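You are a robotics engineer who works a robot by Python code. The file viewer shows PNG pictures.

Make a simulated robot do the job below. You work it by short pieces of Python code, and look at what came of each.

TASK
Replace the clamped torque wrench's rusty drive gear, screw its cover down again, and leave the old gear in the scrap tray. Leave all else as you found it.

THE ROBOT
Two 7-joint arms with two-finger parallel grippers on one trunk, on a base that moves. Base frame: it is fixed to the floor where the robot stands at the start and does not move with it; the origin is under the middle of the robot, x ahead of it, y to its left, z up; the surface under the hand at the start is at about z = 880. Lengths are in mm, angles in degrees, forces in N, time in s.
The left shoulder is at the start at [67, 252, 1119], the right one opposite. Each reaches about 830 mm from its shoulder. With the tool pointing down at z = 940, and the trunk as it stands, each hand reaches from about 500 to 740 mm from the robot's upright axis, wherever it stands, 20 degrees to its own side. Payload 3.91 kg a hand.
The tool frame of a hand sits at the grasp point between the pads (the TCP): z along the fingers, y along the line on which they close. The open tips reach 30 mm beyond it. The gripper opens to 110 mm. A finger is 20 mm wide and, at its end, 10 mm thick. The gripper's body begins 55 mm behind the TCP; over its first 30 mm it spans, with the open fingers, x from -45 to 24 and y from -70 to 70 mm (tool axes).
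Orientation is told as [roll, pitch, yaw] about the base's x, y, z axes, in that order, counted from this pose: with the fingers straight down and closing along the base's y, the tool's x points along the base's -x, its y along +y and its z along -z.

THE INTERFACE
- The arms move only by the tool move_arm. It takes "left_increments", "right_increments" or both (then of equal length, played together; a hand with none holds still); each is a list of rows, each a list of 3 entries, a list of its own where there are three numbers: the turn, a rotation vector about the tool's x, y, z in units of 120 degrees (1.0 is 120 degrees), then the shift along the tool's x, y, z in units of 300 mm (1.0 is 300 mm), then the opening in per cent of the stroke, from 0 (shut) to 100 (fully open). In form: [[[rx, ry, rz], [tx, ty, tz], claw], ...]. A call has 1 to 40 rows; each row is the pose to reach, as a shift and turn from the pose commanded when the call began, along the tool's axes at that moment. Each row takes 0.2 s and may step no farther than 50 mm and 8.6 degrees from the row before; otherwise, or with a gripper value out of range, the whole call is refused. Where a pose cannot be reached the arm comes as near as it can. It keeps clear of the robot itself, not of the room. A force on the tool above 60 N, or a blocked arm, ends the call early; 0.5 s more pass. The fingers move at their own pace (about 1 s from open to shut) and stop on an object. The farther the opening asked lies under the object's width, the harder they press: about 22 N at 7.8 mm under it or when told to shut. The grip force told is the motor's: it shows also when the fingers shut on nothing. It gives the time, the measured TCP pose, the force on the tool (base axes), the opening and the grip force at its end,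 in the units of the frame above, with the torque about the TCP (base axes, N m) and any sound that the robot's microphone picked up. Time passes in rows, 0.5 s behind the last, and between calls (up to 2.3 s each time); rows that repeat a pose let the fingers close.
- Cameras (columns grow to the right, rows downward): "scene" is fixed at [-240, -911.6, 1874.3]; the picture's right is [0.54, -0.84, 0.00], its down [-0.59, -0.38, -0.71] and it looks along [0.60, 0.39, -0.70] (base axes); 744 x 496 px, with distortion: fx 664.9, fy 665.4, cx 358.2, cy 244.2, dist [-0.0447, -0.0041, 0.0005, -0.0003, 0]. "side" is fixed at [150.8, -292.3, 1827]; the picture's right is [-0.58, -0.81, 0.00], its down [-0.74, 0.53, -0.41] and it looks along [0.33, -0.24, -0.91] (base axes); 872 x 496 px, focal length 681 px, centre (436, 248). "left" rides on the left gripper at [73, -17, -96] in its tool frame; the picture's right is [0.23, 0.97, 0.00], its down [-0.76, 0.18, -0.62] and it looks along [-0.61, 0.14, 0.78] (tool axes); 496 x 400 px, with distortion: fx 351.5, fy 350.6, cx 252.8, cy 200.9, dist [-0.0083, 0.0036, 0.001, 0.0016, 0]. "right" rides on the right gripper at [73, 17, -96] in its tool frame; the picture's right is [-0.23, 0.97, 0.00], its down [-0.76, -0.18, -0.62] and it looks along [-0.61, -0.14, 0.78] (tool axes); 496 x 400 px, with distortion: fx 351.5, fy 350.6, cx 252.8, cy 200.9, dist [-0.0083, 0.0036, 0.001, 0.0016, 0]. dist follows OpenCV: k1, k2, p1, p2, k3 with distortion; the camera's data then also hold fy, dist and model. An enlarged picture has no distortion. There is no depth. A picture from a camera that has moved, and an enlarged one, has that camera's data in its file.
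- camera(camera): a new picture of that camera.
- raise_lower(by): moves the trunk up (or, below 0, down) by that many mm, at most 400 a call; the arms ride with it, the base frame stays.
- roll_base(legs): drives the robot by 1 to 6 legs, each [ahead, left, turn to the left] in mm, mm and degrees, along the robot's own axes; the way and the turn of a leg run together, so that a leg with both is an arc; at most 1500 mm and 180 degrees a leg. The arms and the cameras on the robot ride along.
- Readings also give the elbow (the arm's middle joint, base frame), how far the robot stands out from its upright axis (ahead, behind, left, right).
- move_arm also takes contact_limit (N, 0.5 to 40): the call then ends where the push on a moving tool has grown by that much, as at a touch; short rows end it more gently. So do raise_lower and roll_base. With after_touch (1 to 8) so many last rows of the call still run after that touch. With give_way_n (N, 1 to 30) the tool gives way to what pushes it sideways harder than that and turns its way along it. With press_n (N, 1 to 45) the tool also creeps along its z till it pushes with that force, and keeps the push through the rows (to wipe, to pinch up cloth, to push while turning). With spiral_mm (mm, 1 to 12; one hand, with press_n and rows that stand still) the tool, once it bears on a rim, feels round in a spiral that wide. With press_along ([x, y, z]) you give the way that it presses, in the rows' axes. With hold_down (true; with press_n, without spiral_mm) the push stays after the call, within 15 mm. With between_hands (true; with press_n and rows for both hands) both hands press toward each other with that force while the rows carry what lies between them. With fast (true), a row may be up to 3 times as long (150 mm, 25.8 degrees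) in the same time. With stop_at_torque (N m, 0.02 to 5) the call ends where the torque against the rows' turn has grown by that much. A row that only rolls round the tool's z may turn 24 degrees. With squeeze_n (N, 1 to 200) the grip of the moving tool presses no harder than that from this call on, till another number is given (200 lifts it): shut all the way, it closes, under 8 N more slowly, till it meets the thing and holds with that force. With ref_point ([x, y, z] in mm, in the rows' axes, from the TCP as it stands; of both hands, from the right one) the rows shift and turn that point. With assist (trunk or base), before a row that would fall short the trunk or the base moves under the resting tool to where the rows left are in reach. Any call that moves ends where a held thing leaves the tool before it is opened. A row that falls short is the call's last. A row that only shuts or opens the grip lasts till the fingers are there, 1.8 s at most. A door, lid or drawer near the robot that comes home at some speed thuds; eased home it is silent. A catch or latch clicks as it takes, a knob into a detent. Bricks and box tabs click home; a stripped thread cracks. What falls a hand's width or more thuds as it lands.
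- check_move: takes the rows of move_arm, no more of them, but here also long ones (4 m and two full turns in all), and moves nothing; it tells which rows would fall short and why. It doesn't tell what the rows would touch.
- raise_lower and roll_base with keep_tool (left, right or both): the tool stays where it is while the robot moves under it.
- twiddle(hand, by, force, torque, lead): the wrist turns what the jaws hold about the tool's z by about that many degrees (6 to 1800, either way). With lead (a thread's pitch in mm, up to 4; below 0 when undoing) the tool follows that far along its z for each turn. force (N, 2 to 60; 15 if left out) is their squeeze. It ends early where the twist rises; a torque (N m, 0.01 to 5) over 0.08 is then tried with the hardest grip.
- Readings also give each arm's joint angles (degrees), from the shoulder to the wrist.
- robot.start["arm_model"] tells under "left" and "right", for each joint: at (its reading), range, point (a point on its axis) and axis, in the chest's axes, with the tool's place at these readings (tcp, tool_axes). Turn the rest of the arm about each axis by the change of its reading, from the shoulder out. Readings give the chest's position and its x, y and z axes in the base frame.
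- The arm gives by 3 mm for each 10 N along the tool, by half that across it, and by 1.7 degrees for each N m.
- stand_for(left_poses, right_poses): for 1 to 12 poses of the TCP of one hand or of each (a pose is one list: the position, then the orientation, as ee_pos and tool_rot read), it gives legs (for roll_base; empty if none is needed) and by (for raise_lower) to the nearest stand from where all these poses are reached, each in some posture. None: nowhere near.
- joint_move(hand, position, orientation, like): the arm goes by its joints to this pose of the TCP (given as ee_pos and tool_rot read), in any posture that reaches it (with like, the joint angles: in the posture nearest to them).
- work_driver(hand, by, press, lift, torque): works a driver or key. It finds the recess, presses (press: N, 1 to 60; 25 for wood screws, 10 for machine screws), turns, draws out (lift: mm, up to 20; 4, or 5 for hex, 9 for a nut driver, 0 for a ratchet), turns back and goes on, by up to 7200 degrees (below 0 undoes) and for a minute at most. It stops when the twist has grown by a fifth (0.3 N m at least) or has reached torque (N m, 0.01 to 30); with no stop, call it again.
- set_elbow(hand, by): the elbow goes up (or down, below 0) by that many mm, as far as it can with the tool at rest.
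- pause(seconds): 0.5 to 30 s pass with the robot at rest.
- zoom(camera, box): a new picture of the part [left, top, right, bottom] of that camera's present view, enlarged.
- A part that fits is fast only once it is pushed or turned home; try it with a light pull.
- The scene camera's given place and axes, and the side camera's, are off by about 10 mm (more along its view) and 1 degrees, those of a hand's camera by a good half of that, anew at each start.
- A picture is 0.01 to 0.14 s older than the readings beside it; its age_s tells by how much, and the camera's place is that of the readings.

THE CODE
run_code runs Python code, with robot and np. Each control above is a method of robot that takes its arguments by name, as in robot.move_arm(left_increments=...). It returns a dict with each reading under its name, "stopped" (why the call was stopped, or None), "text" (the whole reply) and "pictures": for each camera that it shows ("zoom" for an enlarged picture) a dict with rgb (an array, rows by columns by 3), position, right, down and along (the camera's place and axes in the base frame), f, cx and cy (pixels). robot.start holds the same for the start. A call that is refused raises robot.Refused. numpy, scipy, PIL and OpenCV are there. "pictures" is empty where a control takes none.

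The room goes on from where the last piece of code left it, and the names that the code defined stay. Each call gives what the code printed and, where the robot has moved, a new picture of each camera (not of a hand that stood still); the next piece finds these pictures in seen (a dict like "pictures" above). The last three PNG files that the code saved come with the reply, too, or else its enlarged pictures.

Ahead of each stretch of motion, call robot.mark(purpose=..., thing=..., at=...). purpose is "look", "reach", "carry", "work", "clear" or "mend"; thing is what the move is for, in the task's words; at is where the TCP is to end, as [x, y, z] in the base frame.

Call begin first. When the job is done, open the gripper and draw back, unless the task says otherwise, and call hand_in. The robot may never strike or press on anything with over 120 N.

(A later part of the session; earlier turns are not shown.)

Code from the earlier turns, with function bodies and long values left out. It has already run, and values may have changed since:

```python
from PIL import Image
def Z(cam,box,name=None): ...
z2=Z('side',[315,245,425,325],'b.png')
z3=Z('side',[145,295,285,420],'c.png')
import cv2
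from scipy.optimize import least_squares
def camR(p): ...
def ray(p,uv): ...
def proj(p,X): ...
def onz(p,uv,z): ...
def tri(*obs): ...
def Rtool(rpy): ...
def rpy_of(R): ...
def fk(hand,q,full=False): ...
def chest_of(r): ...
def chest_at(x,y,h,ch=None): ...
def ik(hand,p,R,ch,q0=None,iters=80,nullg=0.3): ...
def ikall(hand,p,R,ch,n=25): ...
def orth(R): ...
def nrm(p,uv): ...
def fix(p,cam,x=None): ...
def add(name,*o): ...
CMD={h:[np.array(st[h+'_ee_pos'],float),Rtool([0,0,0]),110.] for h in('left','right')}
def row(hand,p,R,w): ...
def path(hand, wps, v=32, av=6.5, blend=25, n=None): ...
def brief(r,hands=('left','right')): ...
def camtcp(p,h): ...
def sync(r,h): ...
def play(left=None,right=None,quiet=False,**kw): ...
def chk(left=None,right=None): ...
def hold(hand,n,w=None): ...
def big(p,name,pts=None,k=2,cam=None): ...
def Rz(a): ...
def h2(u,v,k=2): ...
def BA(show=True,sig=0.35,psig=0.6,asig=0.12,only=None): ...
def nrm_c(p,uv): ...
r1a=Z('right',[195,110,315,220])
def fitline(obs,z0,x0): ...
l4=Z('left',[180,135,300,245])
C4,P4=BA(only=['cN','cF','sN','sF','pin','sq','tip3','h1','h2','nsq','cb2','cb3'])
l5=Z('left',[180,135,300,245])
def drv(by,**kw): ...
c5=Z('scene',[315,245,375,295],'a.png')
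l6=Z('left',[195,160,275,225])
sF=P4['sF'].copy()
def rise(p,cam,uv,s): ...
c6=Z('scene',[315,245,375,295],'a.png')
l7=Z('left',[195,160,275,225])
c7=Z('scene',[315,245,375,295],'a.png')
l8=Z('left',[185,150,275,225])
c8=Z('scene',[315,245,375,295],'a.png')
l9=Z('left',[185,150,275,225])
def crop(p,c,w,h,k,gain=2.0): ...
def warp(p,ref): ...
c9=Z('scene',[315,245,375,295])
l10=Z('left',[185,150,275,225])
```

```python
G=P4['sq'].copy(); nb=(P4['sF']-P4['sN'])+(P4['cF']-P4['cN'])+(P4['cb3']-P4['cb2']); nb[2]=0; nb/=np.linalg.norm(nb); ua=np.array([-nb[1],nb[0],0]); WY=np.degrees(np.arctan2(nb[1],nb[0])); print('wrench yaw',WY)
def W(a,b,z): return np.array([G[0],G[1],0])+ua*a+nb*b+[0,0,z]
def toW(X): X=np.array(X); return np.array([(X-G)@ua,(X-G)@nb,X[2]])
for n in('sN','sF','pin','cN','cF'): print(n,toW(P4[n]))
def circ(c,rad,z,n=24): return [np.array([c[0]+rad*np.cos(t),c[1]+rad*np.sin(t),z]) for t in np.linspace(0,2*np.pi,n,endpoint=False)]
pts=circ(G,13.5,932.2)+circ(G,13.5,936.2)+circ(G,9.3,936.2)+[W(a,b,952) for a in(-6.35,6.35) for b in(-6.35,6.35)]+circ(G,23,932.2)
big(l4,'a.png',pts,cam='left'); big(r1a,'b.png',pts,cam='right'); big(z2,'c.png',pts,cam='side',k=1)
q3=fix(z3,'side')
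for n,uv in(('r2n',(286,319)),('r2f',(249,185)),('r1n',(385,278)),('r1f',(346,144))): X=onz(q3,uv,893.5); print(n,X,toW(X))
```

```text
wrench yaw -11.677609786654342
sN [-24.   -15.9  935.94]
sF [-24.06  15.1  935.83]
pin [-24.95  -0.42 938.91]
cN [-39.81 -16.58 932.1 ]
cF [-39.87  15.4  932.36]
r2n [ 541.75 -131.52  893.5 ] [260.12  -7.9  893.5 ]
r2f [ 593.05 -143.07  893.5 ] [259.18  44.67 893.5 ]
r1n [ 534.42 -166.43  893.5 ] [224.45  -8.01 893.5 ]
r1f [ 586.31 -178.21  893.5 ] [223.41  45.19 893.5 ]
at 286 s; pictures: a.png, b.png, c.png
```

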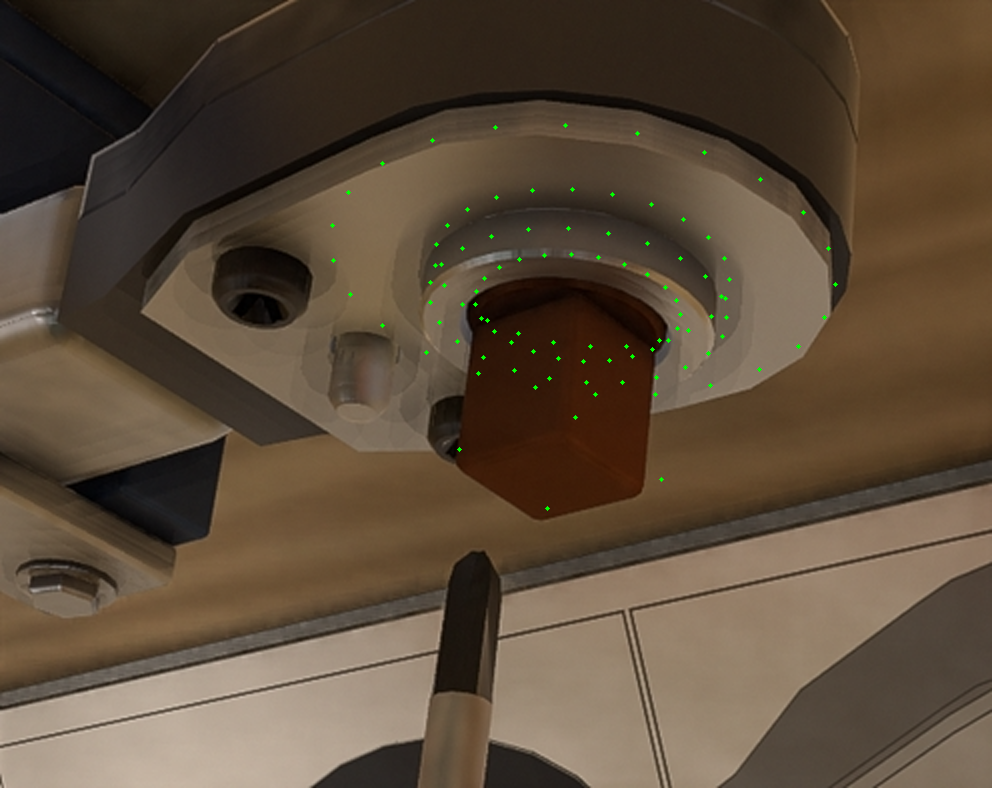

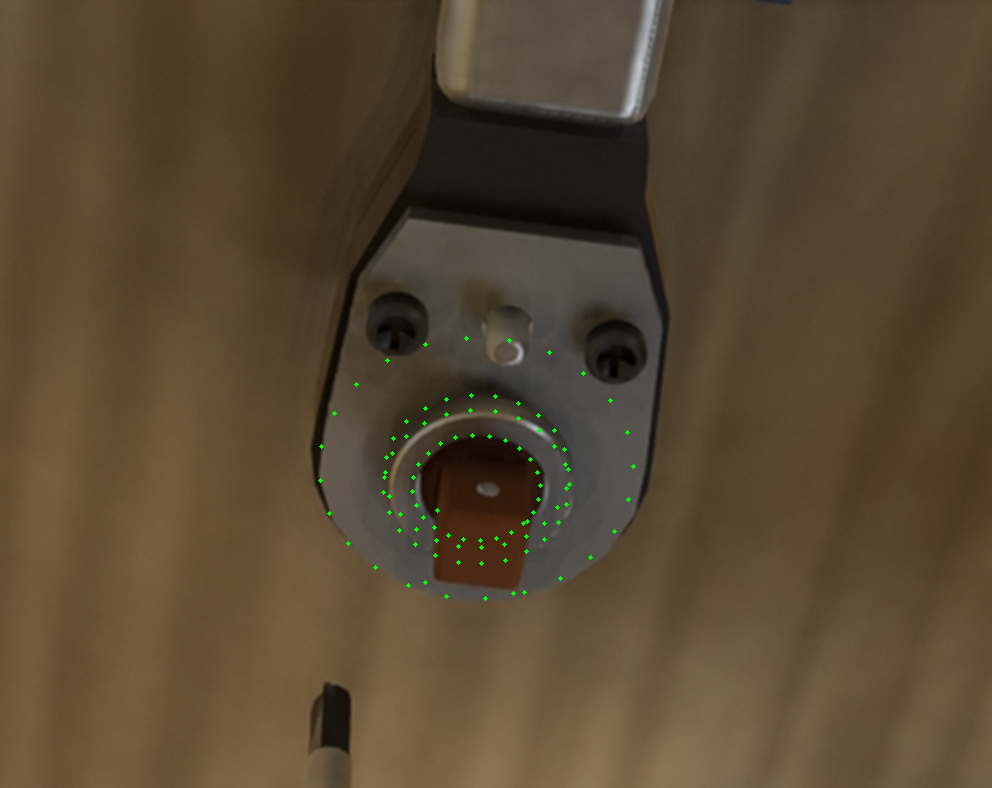

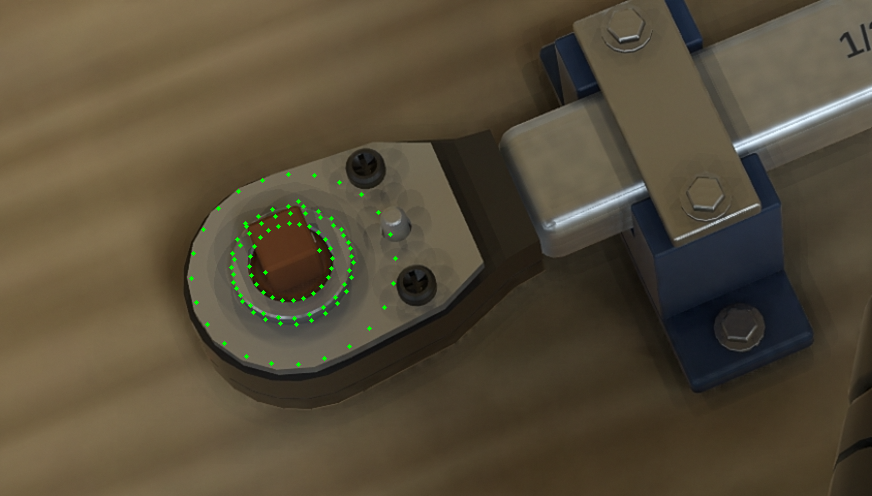

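```python
G=G-0.45*nb
p0=CMD['right'][0].copy(); R_=CMD['right'][1]; PARK=np.array([430,-610,1152.]); RP=Rtool([0,0,170])
pb=[(p0-R_[:,2]*3,R_,0),(p0-R_[:,2]*10,R_,0),(p0-R_[:,2]*21,R_,0)]
keep=CMD['right']; CMD['right']=[pb[-1][0],R_,0]
pb+=path('right',[(p0+[-4,-20,29],RP,None),(PARK,None,None)],v=30,blend=15); CMD['right']=keep
CMD['left'][0]=(np.array([432.5,-311.4,1000.])+camtcp(l10,'left')[0])/2; print(CMD['left'][0])
RC=Rtool([0,0,WY+90])
pa=hold('left',2)+path('left',[(W(6,-2,1003),Rtool([0,0,WY+80]),42),(W(0,0,976),RC,40)],v=14,av=7.6,blend=14)
pb+=[pb[-1]]*(len(pa)-len(pb)); print(len(pa))
chk(left=pa,right=pb)
robot.mark(purpose='reach',thing='cover',at=list(W(0,0,962.7)))
r=play(left=pa,right=pb)
l11=Z('left',[150,30,350,200]); c10=Z('scene',[305,240,385,305],'b.png')
pts=circ(G,13.2,932.2)+circ(G,13.2,936.2)+[W(a,b,952) for a in(-6.35,6.35) for b in(-6.35,6.35)]+[P4['pin'],P4['cN'],P4['cF']]
big(l11,'a.png',pts,cam='left'); print(camtcp(l11,'left')[0])
```

```text
[ 433.8  -311.57 1000.44]
23
every row is in reach
left pos [496.2, -386.6, 976.7] rot [0.1, -0.2, 78.1] F [-0.3, 0.0, -0.3] T [-0.01, -0.01, -0.03] w 40.9 g 0.0 q [122.6, 18.9, -91.1, 95.3, -84.8, 90.5, -9.5]
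   cmd [ 496.4  -387.76  976.  ] [ 0.    0.   78.32] 
right pos [427.8, -609.9, 1151.5] rot [-0.2, 0.2, 169.8] F [0.2, -0.4, -1.0] T [0.0, 0.02, 0.0] w 29.3 g 21.6 q [141.9, 38.5, -87.5, 95.9, 111.5, -105.1, -125.2]
   cmd [ 430. -610. 1152.] [  0.   0. 170.] 
stopped: None | t 290.9 | ["left joints allow a turn about the tool's z of: [160.0, -180.0]", "right joints allow a turn about the tool's z of: [310.0, -50.0]"]
[ 496.58 -386.44  975.85]
at 291 s; pictures: scene, right, left, side, b.png, a.png
```

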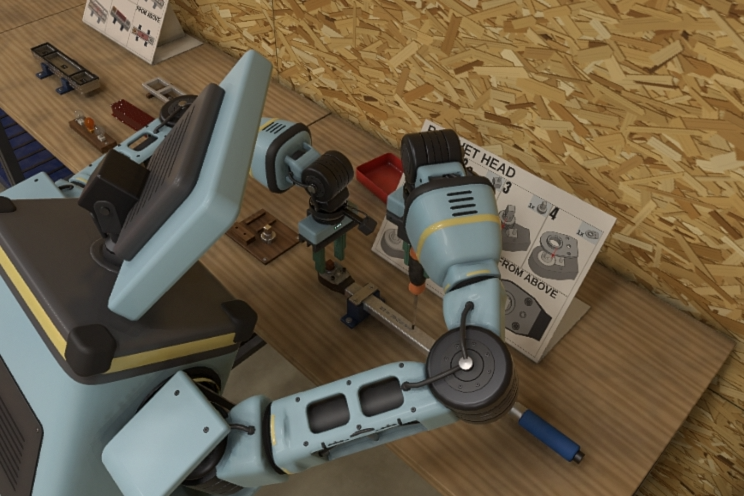

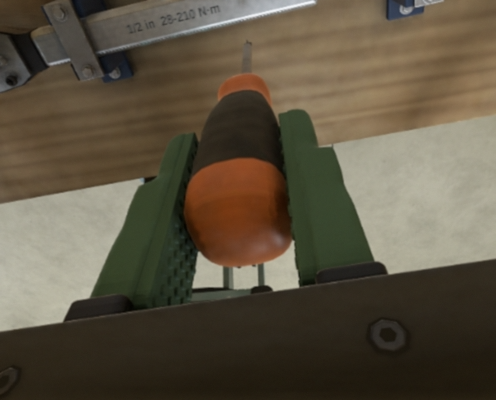

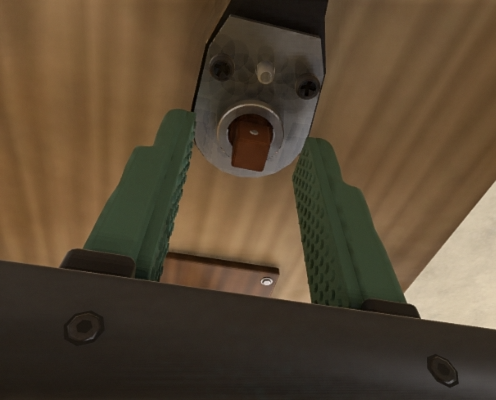

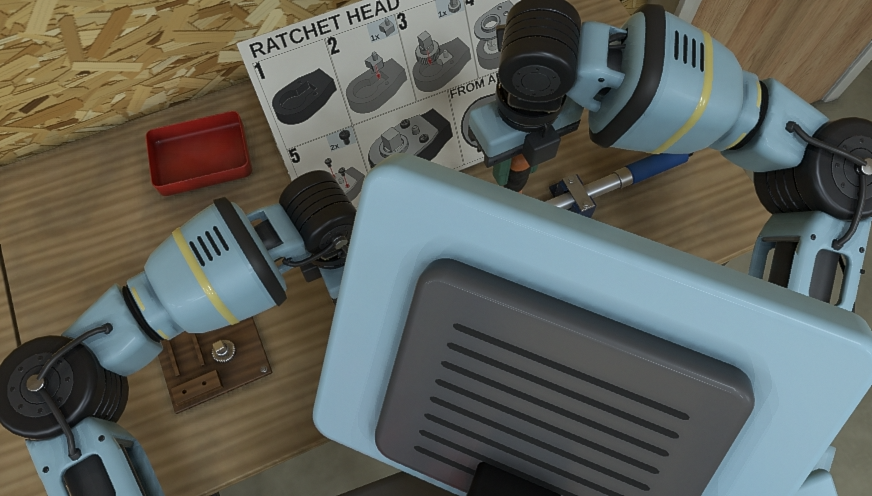

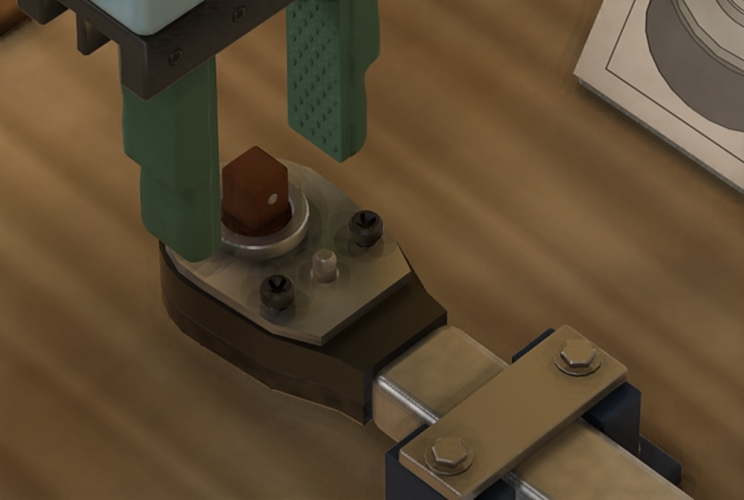

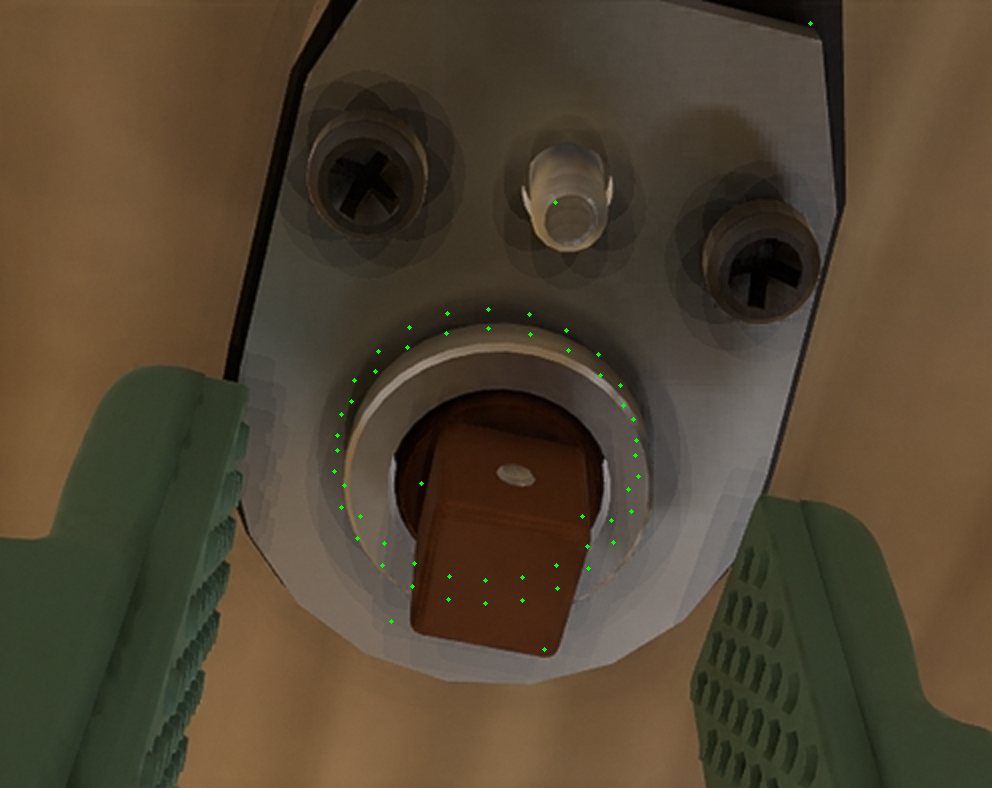

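```python
def pnp_t(p,pts,cam='left',prior=None,rot=False):
    # shift (base axes) to add to the model points so that they fit this picture
    q=fix(p,cam); X=np.array([a for a,b in pts],float); U=np.array([b for a,b in pts],float); c=X.mean(0)
    def res(v):
        Y=(X-c)@Rz(v[3]).T+c+v[:3] if rot else X+v[:3]
        e=(np.atleast_2d(proj(q,Y))-U).ravel()
        return np.r_[e/0.7,v[:3]/(prior if prior is not None else [5,5,5]),v[3]/2]
    s=least_squares(res,np.zeros(4)); return s.x,s.fun[:-4]*0.7
pts=[(P4['pin'],h2(569,221)),(P4['cN'],h2(821,40)),(P4['sF']+[0,0,3.2],h2(366,186)),(P4['sN']+[0,0,3.2],h2(763,274)),(W(0,0,952),h2(498,581))]
for pr_ in([5,5,5],[5,5,0.7]):
    v,e=pnp_t(l11,pts,prior=pr_,rot=True); tp,tR=camtcp(l11,'left'); print(v,e,'collar in tool',tR.T@(W(0,0,932.2)+v[:3]-tp))
qq=fix(c10,'scene'); tp,tR=camtcp(l11,'left')
big(c10,'a.png',[tp+tR@np.array([x,y,30]) for x in(-10,10) for y in(-30.5,-20.5,20.5,30.5)]+circ(G,13.2,936.2),cam='scene')
```

```text
[-1.14  1.24 -0.07  0.2 ] [ 0.18 -1.26  0.54  0.2   0.26 -0.05 -1.8   0.2   0.8   0.95] collar in tool [ 0.7   1.08 43.72]
[-1.14  1.23 -0.05  0.2 ] [ 0.18 -1.26  0.55  0.19  0.25 -0.05 -1.8   0.2   0.79  0.96] collar in tool [ 0.7   1.08 43.71]
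at 291 s; pictures: a.png
```

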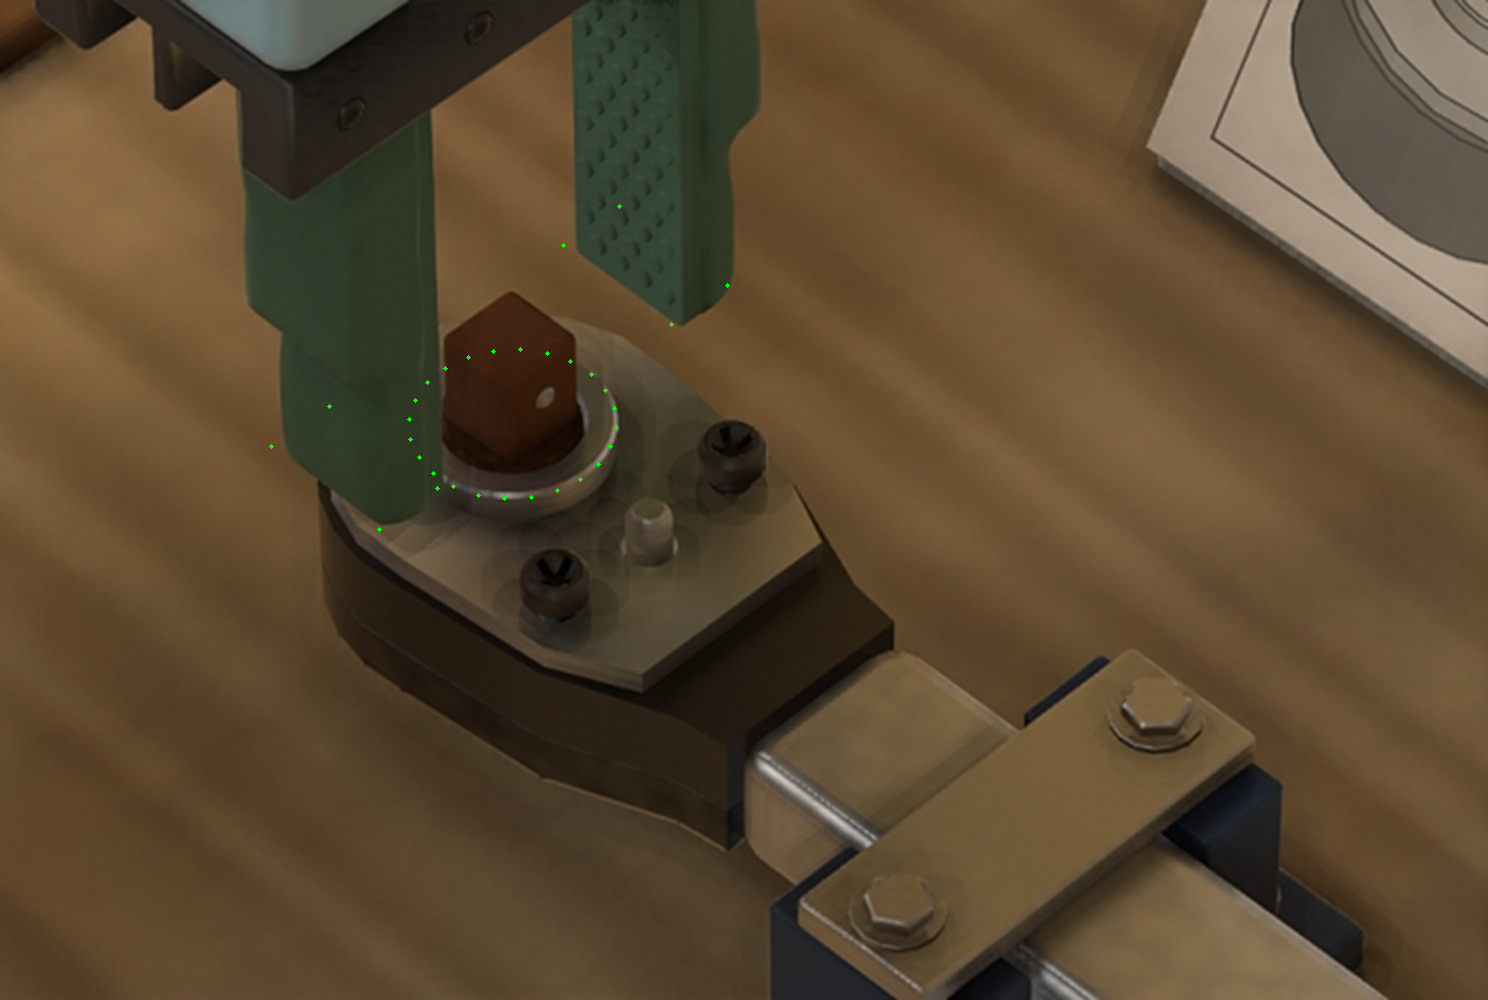

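```python
def zsync(r,h,xy,R,w):
    # after a touch on a straight way down: keep the commanded x, y and turn, take z from the readings
    c=camtcp(robot.camera(camera=h)['pictures'][h],h)[0]; z=(c[2]+r[h+'_ee_pos'][2])/2
    CMD[h]=[np.array([xy[0],xy[1],z]),R,w]; print('z',c[2],r[h+'_ee_pos'][2])
p=CMD['left'][0]+RC@np.array([0.7,1.1,0]); z0=p[2]
pa=[(np.array([p[0],p[1],z0-dz]),RC,34) for dz in(4,8,11,12,13,14,15,16)]
r=play(left=pa,contact_limit=2)
if r['stopped']: zsync(r,'left',p,RC,34)
l12=Z('left',[150,50,350,220]); big(l12,'a.png'); c11=Z('scene',[305,240,385,305],'b.png')
```

```text
left pos [495.5, -387.4, 964.4] rot [0.1, -0.2, 78.1] F [0.1, 0.3, 0.4] T [-0.01, -0.01, -0.02] w 34.6 g 0.0 q [121.6, 18.8, -91.7, 95.4, -85.9, 89.5, -9.2]
   cmd [ 495.5 -387.4  964.4] [ 0.1 -0.2 78.1] 
stopped: stopped in row 6 (left hand): the force on the tool changed by as much as was asked; the commanded pose now lies on the row's line, as far along as the tool got | t 292.6 | ["left joints allow a turn about the tool's z of: [160.0, -180.0]", "stopped in row 6 (left hand): the force on the tool changed by as much as was asked; the commanded pose now lies on the row's line, as far along as the tool got"]
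z 963.4368442012587 964.4
at 293 s; pictures: scene, left, side, a.png, b.png
```

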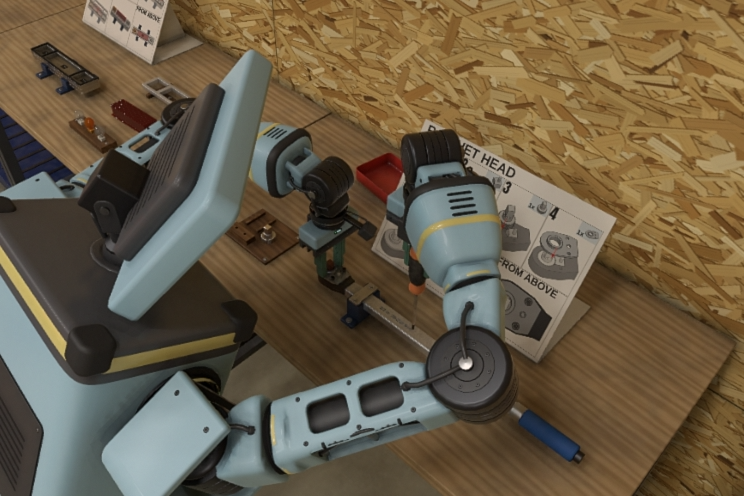

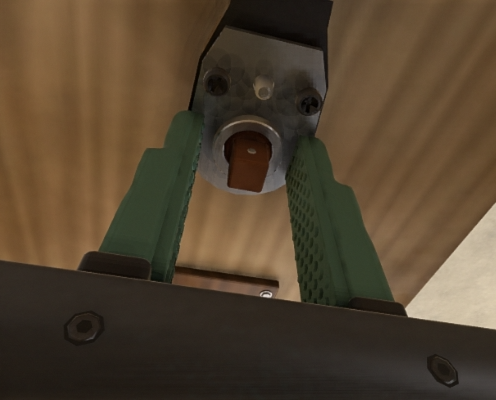

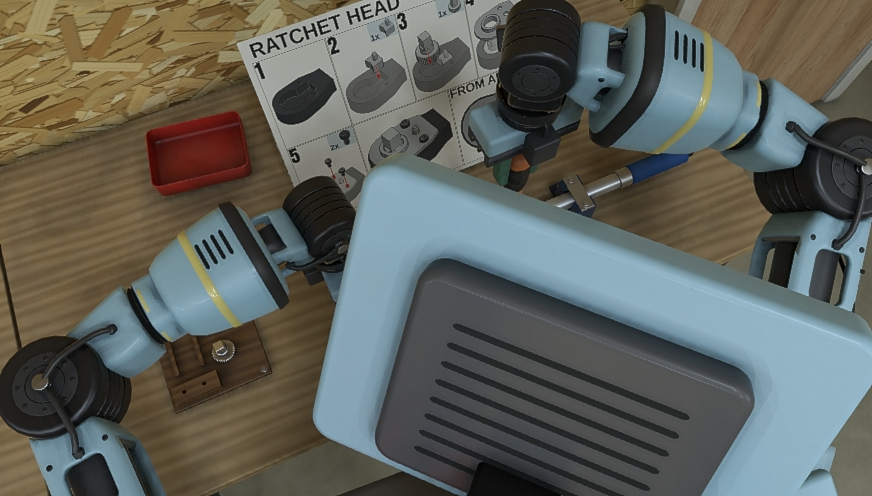

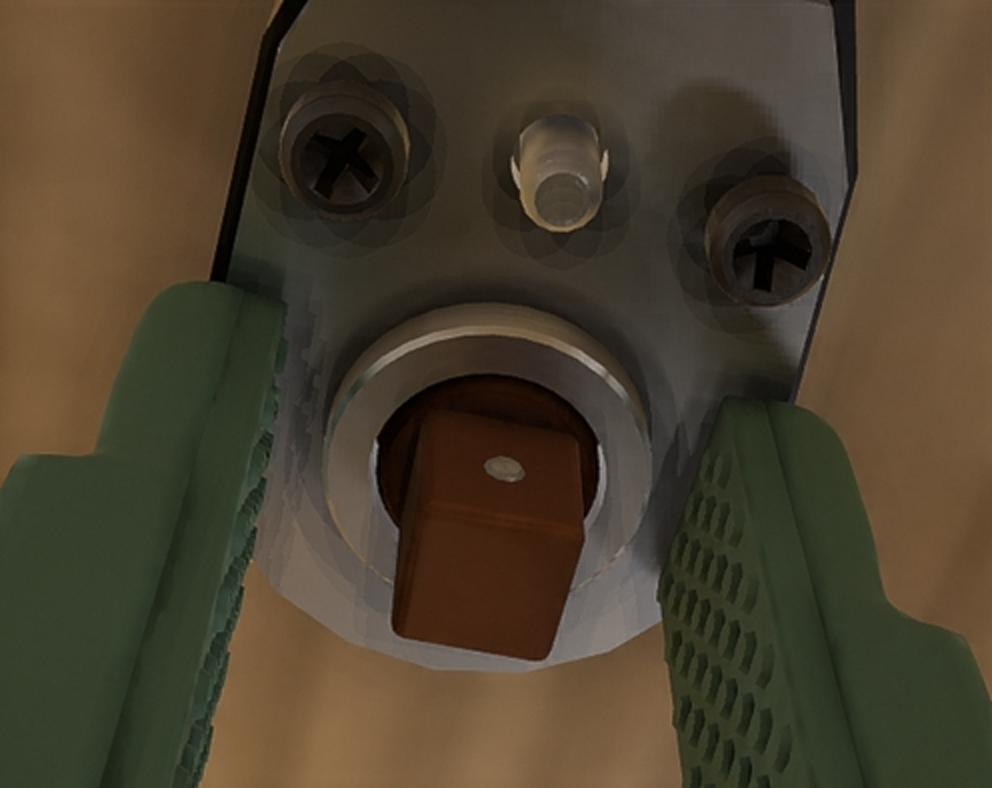

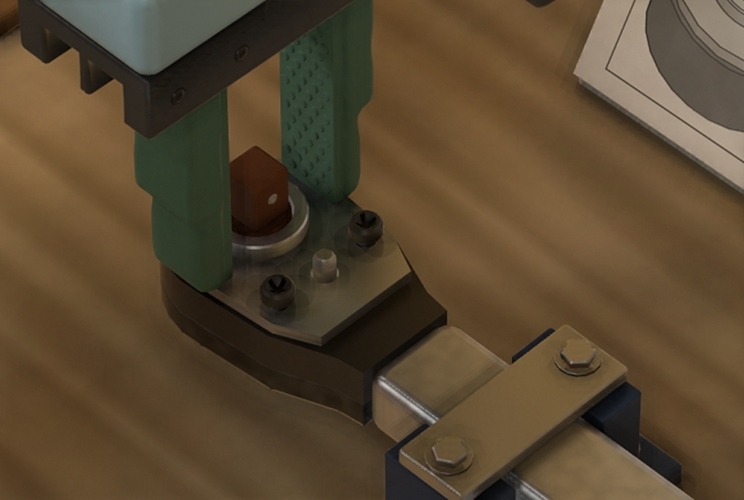

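```python
pts=[(P4['pin'],h2(562,200)),(P4['sF']+[0,0,3.2],h2(343,163)),(P4['sN']+[0,0,3.2],h2(770,257)),(W(0,0,952),h2(483,583))]
v,e=pnp_t(l12,pts,rot=True); tp,tR=camtcp(l12,'left'); print(v,e,'collar in tool',tR.T@(W(0,0,932.2)+v[:3]-tp),tp,CMD['left'][0])
```

```text
[-1.16  1.21 -0.42 -0.35] [ 0.29 -1.13  0.48 -0.64 -1.77  0.56  1.    1.29] collar in tool [-0.46  0.49 31.66] [ 495.69 -387.24  963.44] [ 495.18 -388.22  963.92]
at 293 s; pictures: none, as the robot has not moved
```

```python
p=CMD['left'][0]+RC@np.array([-0.3,0.4,1.0])
r=play(left=[(p,RC,30)]*3)
l13=Z('left',[150,50,350,220]); big(l13,'a.png')
```

```text
left pos [495.6, -387.4, 964.3] rot [0.0, -0.2, 78.1] F [-0.1, 0.4, 2.6] T [-0.02, 0.01, 0.01] w 30.2 g 0.1 q [121.5, 18.8, -91.7, 95.5, -86.0, 89.5, -9.2]
   cmd [ 494.85 -387.85  962.92] [ 0.    0.   78.32] 
stopped: None | t 293.2 | ["left joints allow a turn about the tool's z of: [160.0, -180.0]"]
at 293 s; pictures: scene, left, side, a.png
```

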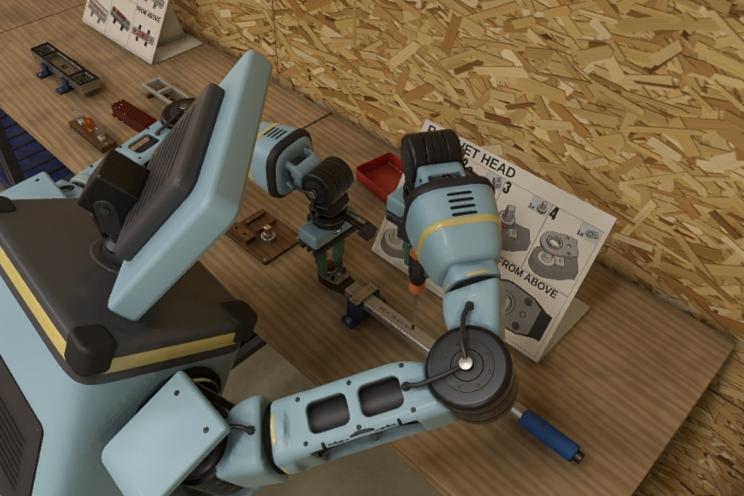

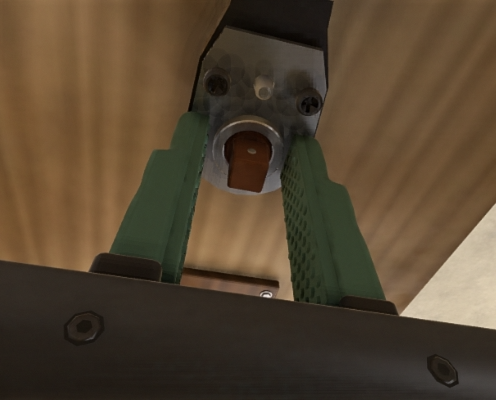

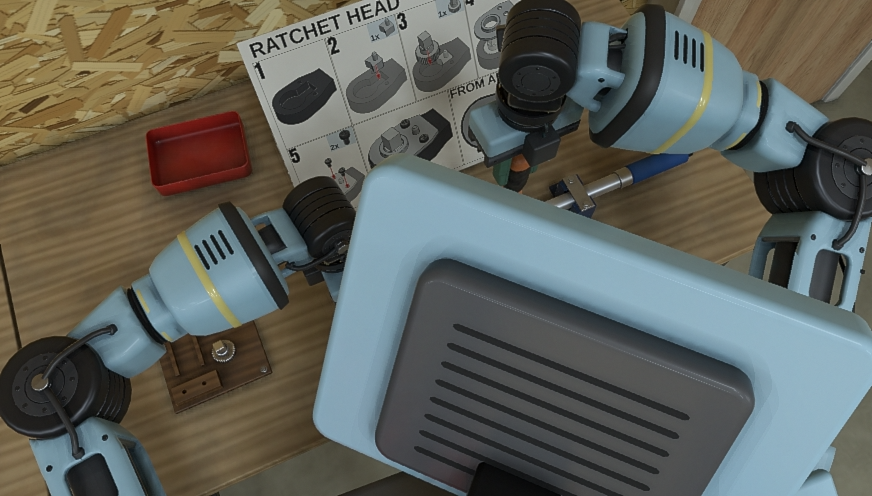

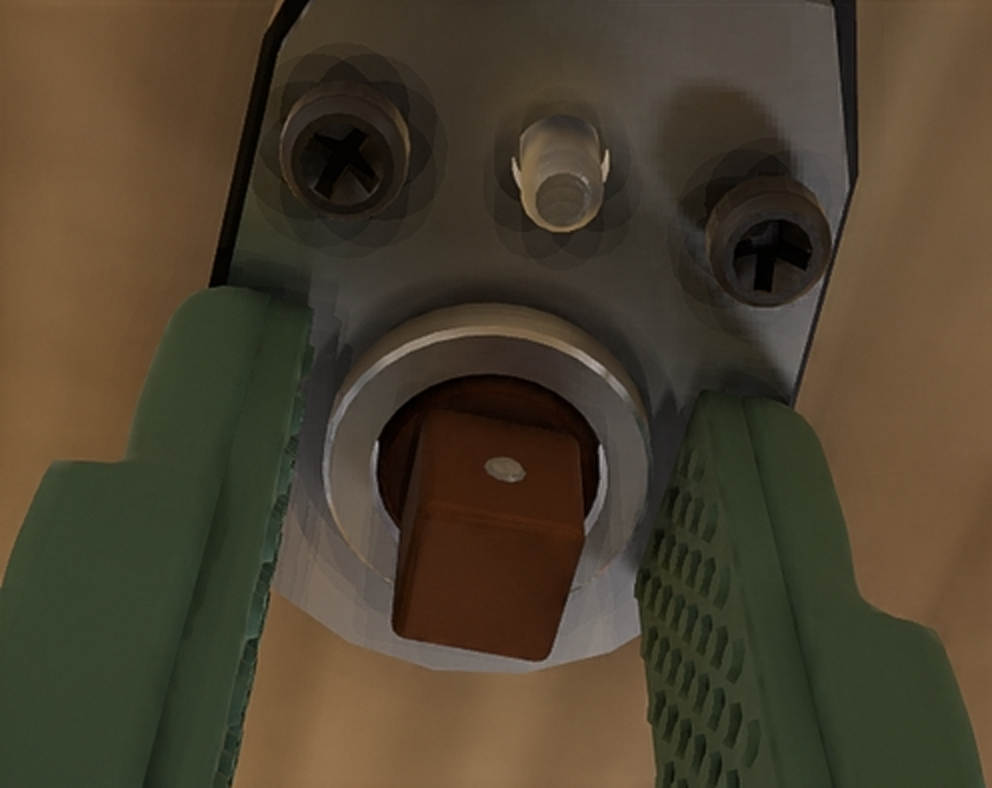

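```python
p=CMD['left'][0]+[0,0,0.9]; COVER_SEAT=p.copy()
r=play(left=[(p,RC,0)]*3)
l14=Z('left',[150,50,350,220]); c12=Z('scene',[305,240,385,305])
robot.mark(purpose='carry',thing='cover',at=list(p+[0,0,14]))
r=play(left=[(p+[0,0,dz],RC,0) for dz in(1,2.5,4.5,7,10,14)],contact_limit=7)
l15=Z('left',[150,50,350,220]); big(l14,'a.png'); big(l15,'b.png'); c13=Z('scene',[305,240,385,305],'c.png')
```

```text
left pos [495.5, -387.4, 964.4] rot [0.0, -0.2, 78.1] F [-1.1, -0.3, -0.2] T [0.01, -0.02, -0.03] w 25.7 g 22.3 q [121.6, 18.8, -91.7, 95.5, -86.0, 89.5, -9.2]
   cmd [ 494.85 -387.85  963.82] [ 0.    0.   78.32] 
stopped: None | t 294.2 | ["left joints allow a turn about the tool's z of: [160.0, -180.0]"]
left pos [494.8, -387.0, 978.0] rot [0.0, -0.2, 78.1] F [0.5, -0.1, -0.5] T [-0.02, 0.02, -0.02] w 25.7 g 22.2 q [122.7, 18.9, -90.8, 95.5, -84.8, 90.7, -9.2]
   cmd [ 494.85 -387.85  977.82] [ 0.    0.   78.32] 
stopped: None | t 295.8 | ["left joints allow a turn about the tool's z of: [160.0, -180.0]"]
at 296 s; pictures: scene, left, side, a.png, b.png, c.png
```

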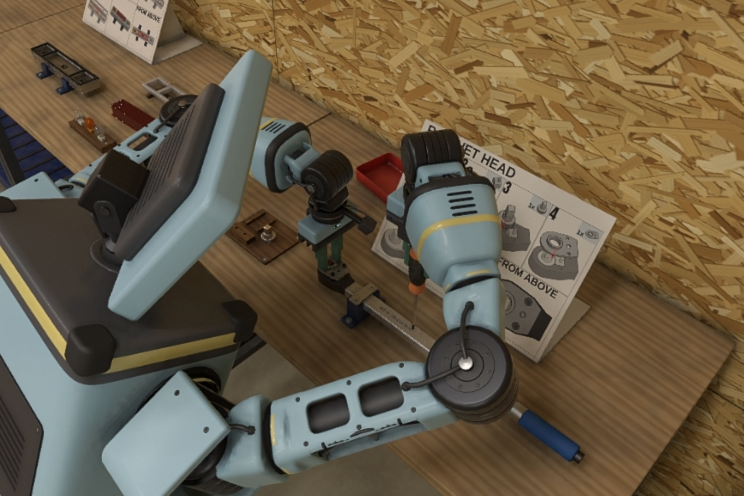

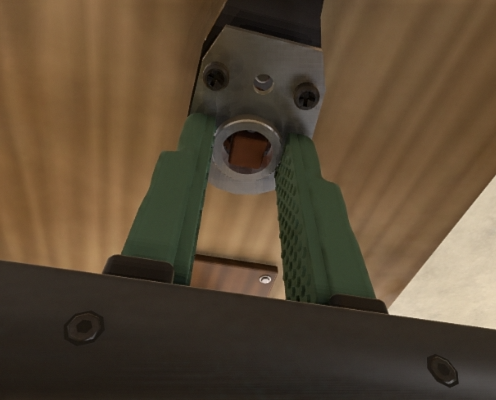

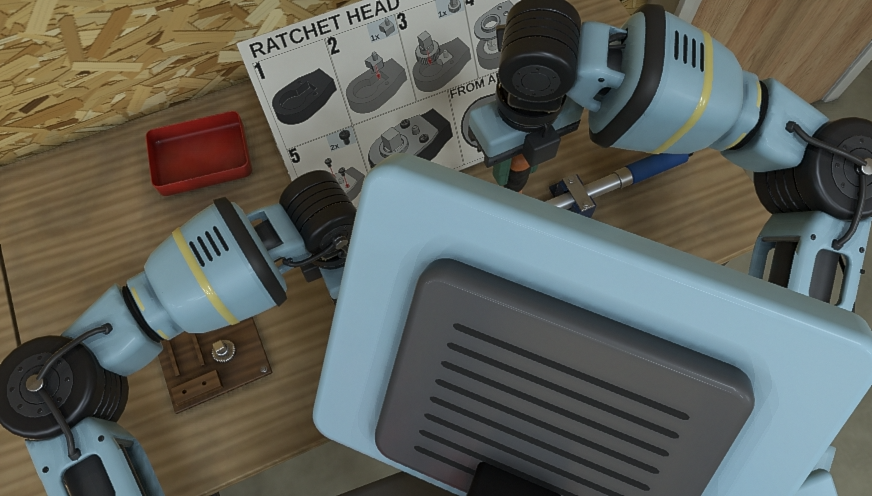

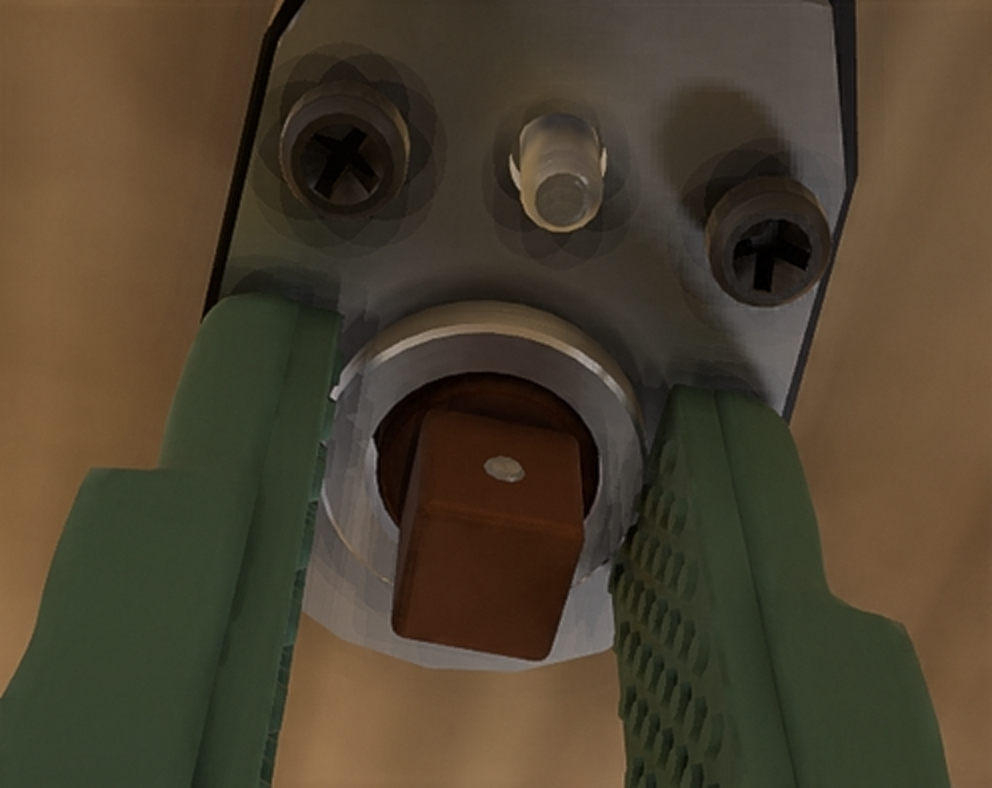

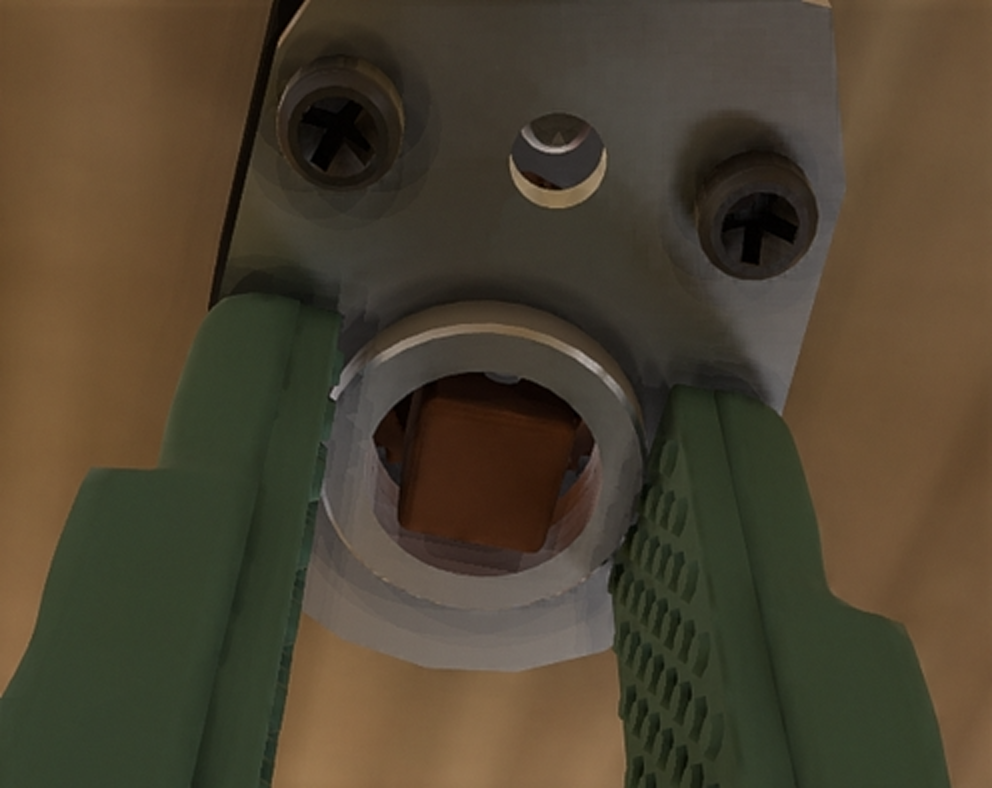

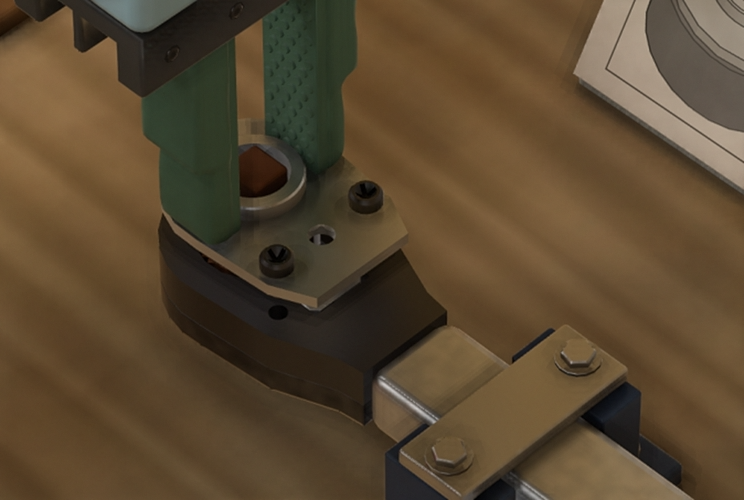

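```python
OFF=np.array([-1.5,-0.1,0]); p=CMD['left'][0]
pR=W(257.3,19,945)+OFF
robot.mark(purpose='carry',thing='cover',at=list(W(257.3,19,928)+OFF))
pa=path('left',[([p[0],p[1],1008],None,None),(W(252,19,992)+OFF,None,None),(pR,None,None)],v=22,blend=14)
print([ (toW(x[0]).round(0).tolist()) for x in pa])
r=play(left=pa)
l16=Z('left',[130,0,370,200]); big(l16,'a.png'); c14=Z('scene',[225,190,315,270],'b.png'); c15=Z('scene',[305,245,375,300],'c.png')
```

```text
[[-0.0, -1.0, 986.0], [2.0, -1.0, 1003.0], [18.0, -0.0, 1007.0], [39.0, 2.0, 1005.0], [60.0, 3.0, 1004.0], [81.0, 5.0, 1003.0], [103.0, 6.0, 1001.0], [124.0, 8.0, 1000.0], [145.0, 9.0, 999.0], [166.0, 11.0, 997.0], [187.0, 13.0, 996.0], [208.0, 14.0, 995.0], [229.0, 16.0, 993.0], [247.0, 17.0, 989.0], [254.0, 18.0, 973.0], [256.0, 18.0, 953.0], [257.0, 18.0, 945.0]]
left pos [563.1, -138.6, 944.0] rot [0.0, -0.2, 78.1] F [-0.9, 0.0, -0.7] T [0.06, -0.03, 0.02] w 25.7 g 21.8 q [118.2, 57.4, -91.2, 108.2, -89.7, 89.7, -35.0]
   cmd [ 565.58 -139.73  945.  ] [ 0.    0.   78.32] 
stopped: None | t 299.6 | ["left joints allow a turn about the tool's z of: [130.0, -200.0]"]
at 300 s; pictures: scene, left, side, a.png, b.png, c.png
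```

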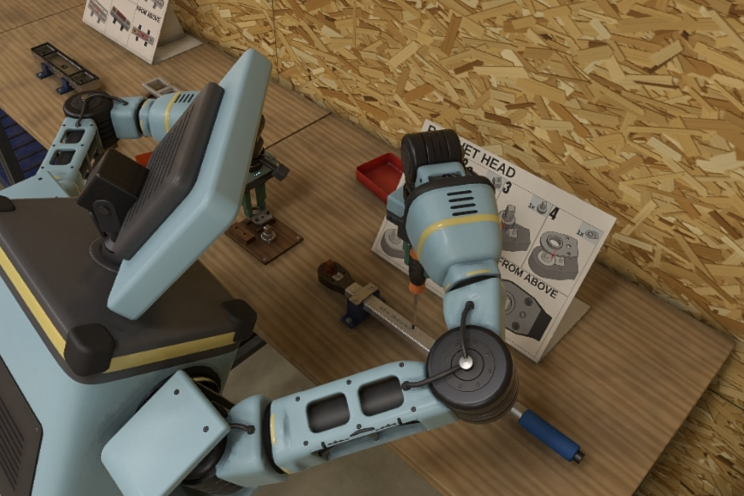

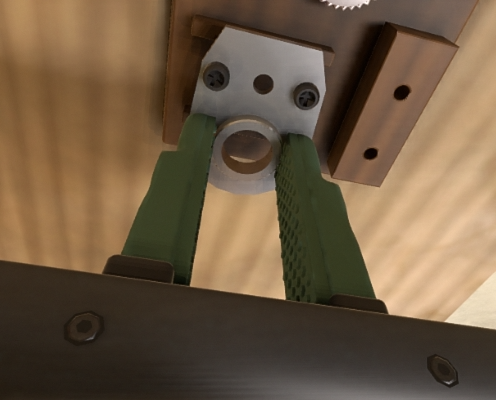

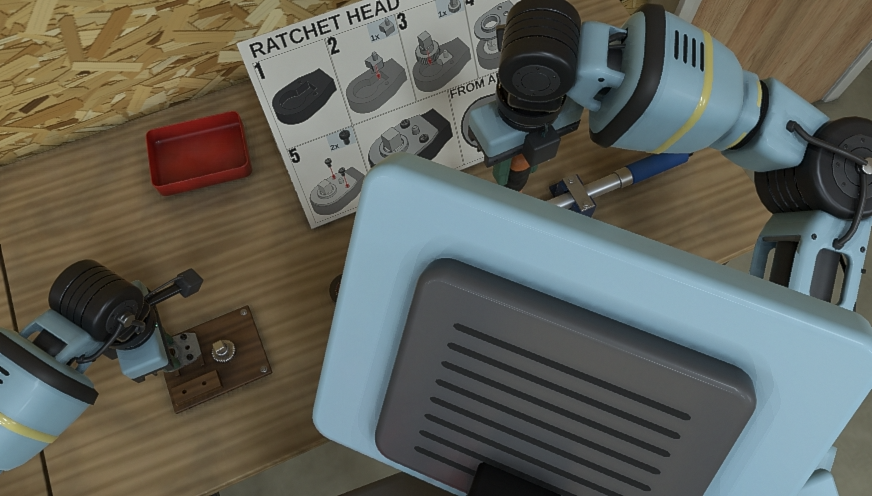

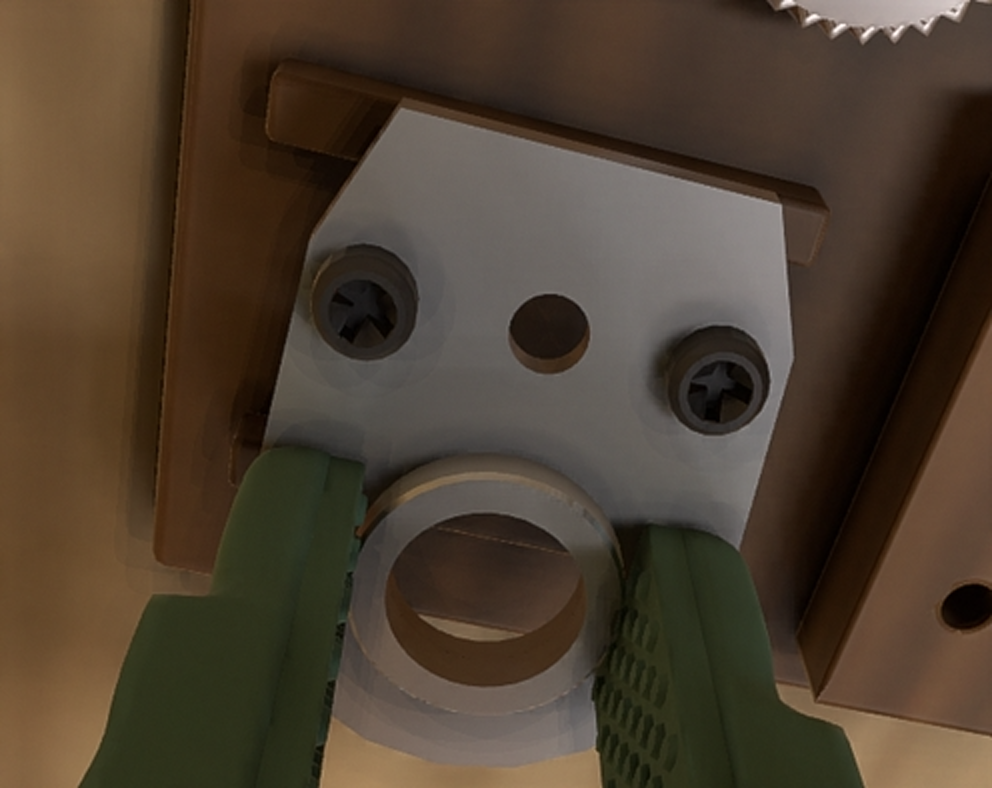

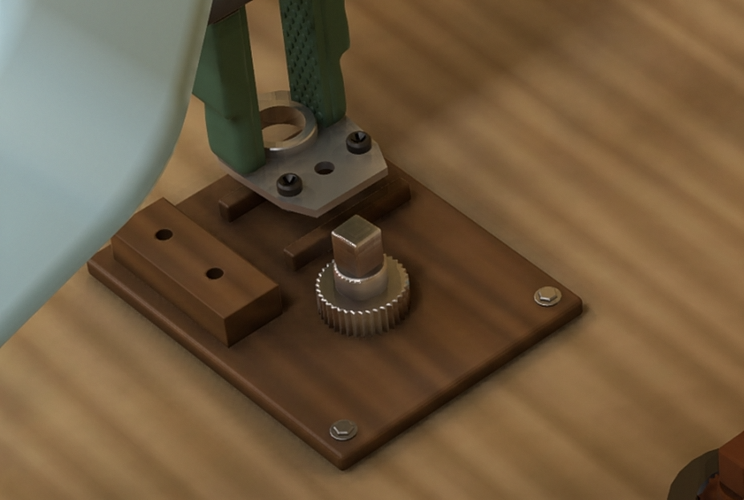

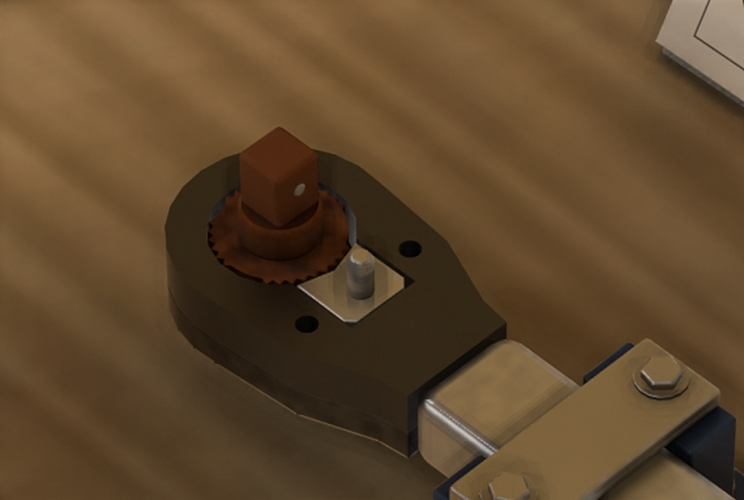

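```python
q=fix(l16,'left'); tp,tR=camtcp(l16,'left'); print(tp)
for n,uv in(('r1 far',(268,109)),('r1 near',(820,238)),('h2',(968,606))):
    print(n,tR.T@(onz(q,h2(*uv),893.5 if n!='h2' else 899.5)-tp),toW(onz(q,h2(*uv),893.5 if n!='h2' else 899.5)))
for n,uv,dz in(('cF',(401,107),31.7),('cN',(782,206),31.7),('sF',(362,312),28),('sN',(717,389),28),('pinhole',(549,333),31.7)):
    print(n,tR.T@(onz(q,h2(*uv),tp[2]-dz)-tp))
zs3=Z('side',[145,295,285,420],'a.png')
```

```text
[ 564.82 -138.    943.72]
r1 far [ 32.55 -27.85  49.94] [226.11  44.05 893.5 ]
r1 near [33.12 25.48 50.07] [225.75  -9.29 893.5 ]
h2 [ 1.08 54.12 44.36] [257.88 -37.78 899.5 ]
cF [ 39.63 -15.65  31.4 ]
cN [39.32 16.27 31.49]
sF [ 24.23 -15.96  27.8 ]
sN [24.52 15.13 27.88]
pinhole [24.72  0.14 31.54]
at 300 s; pictures: a.png
```

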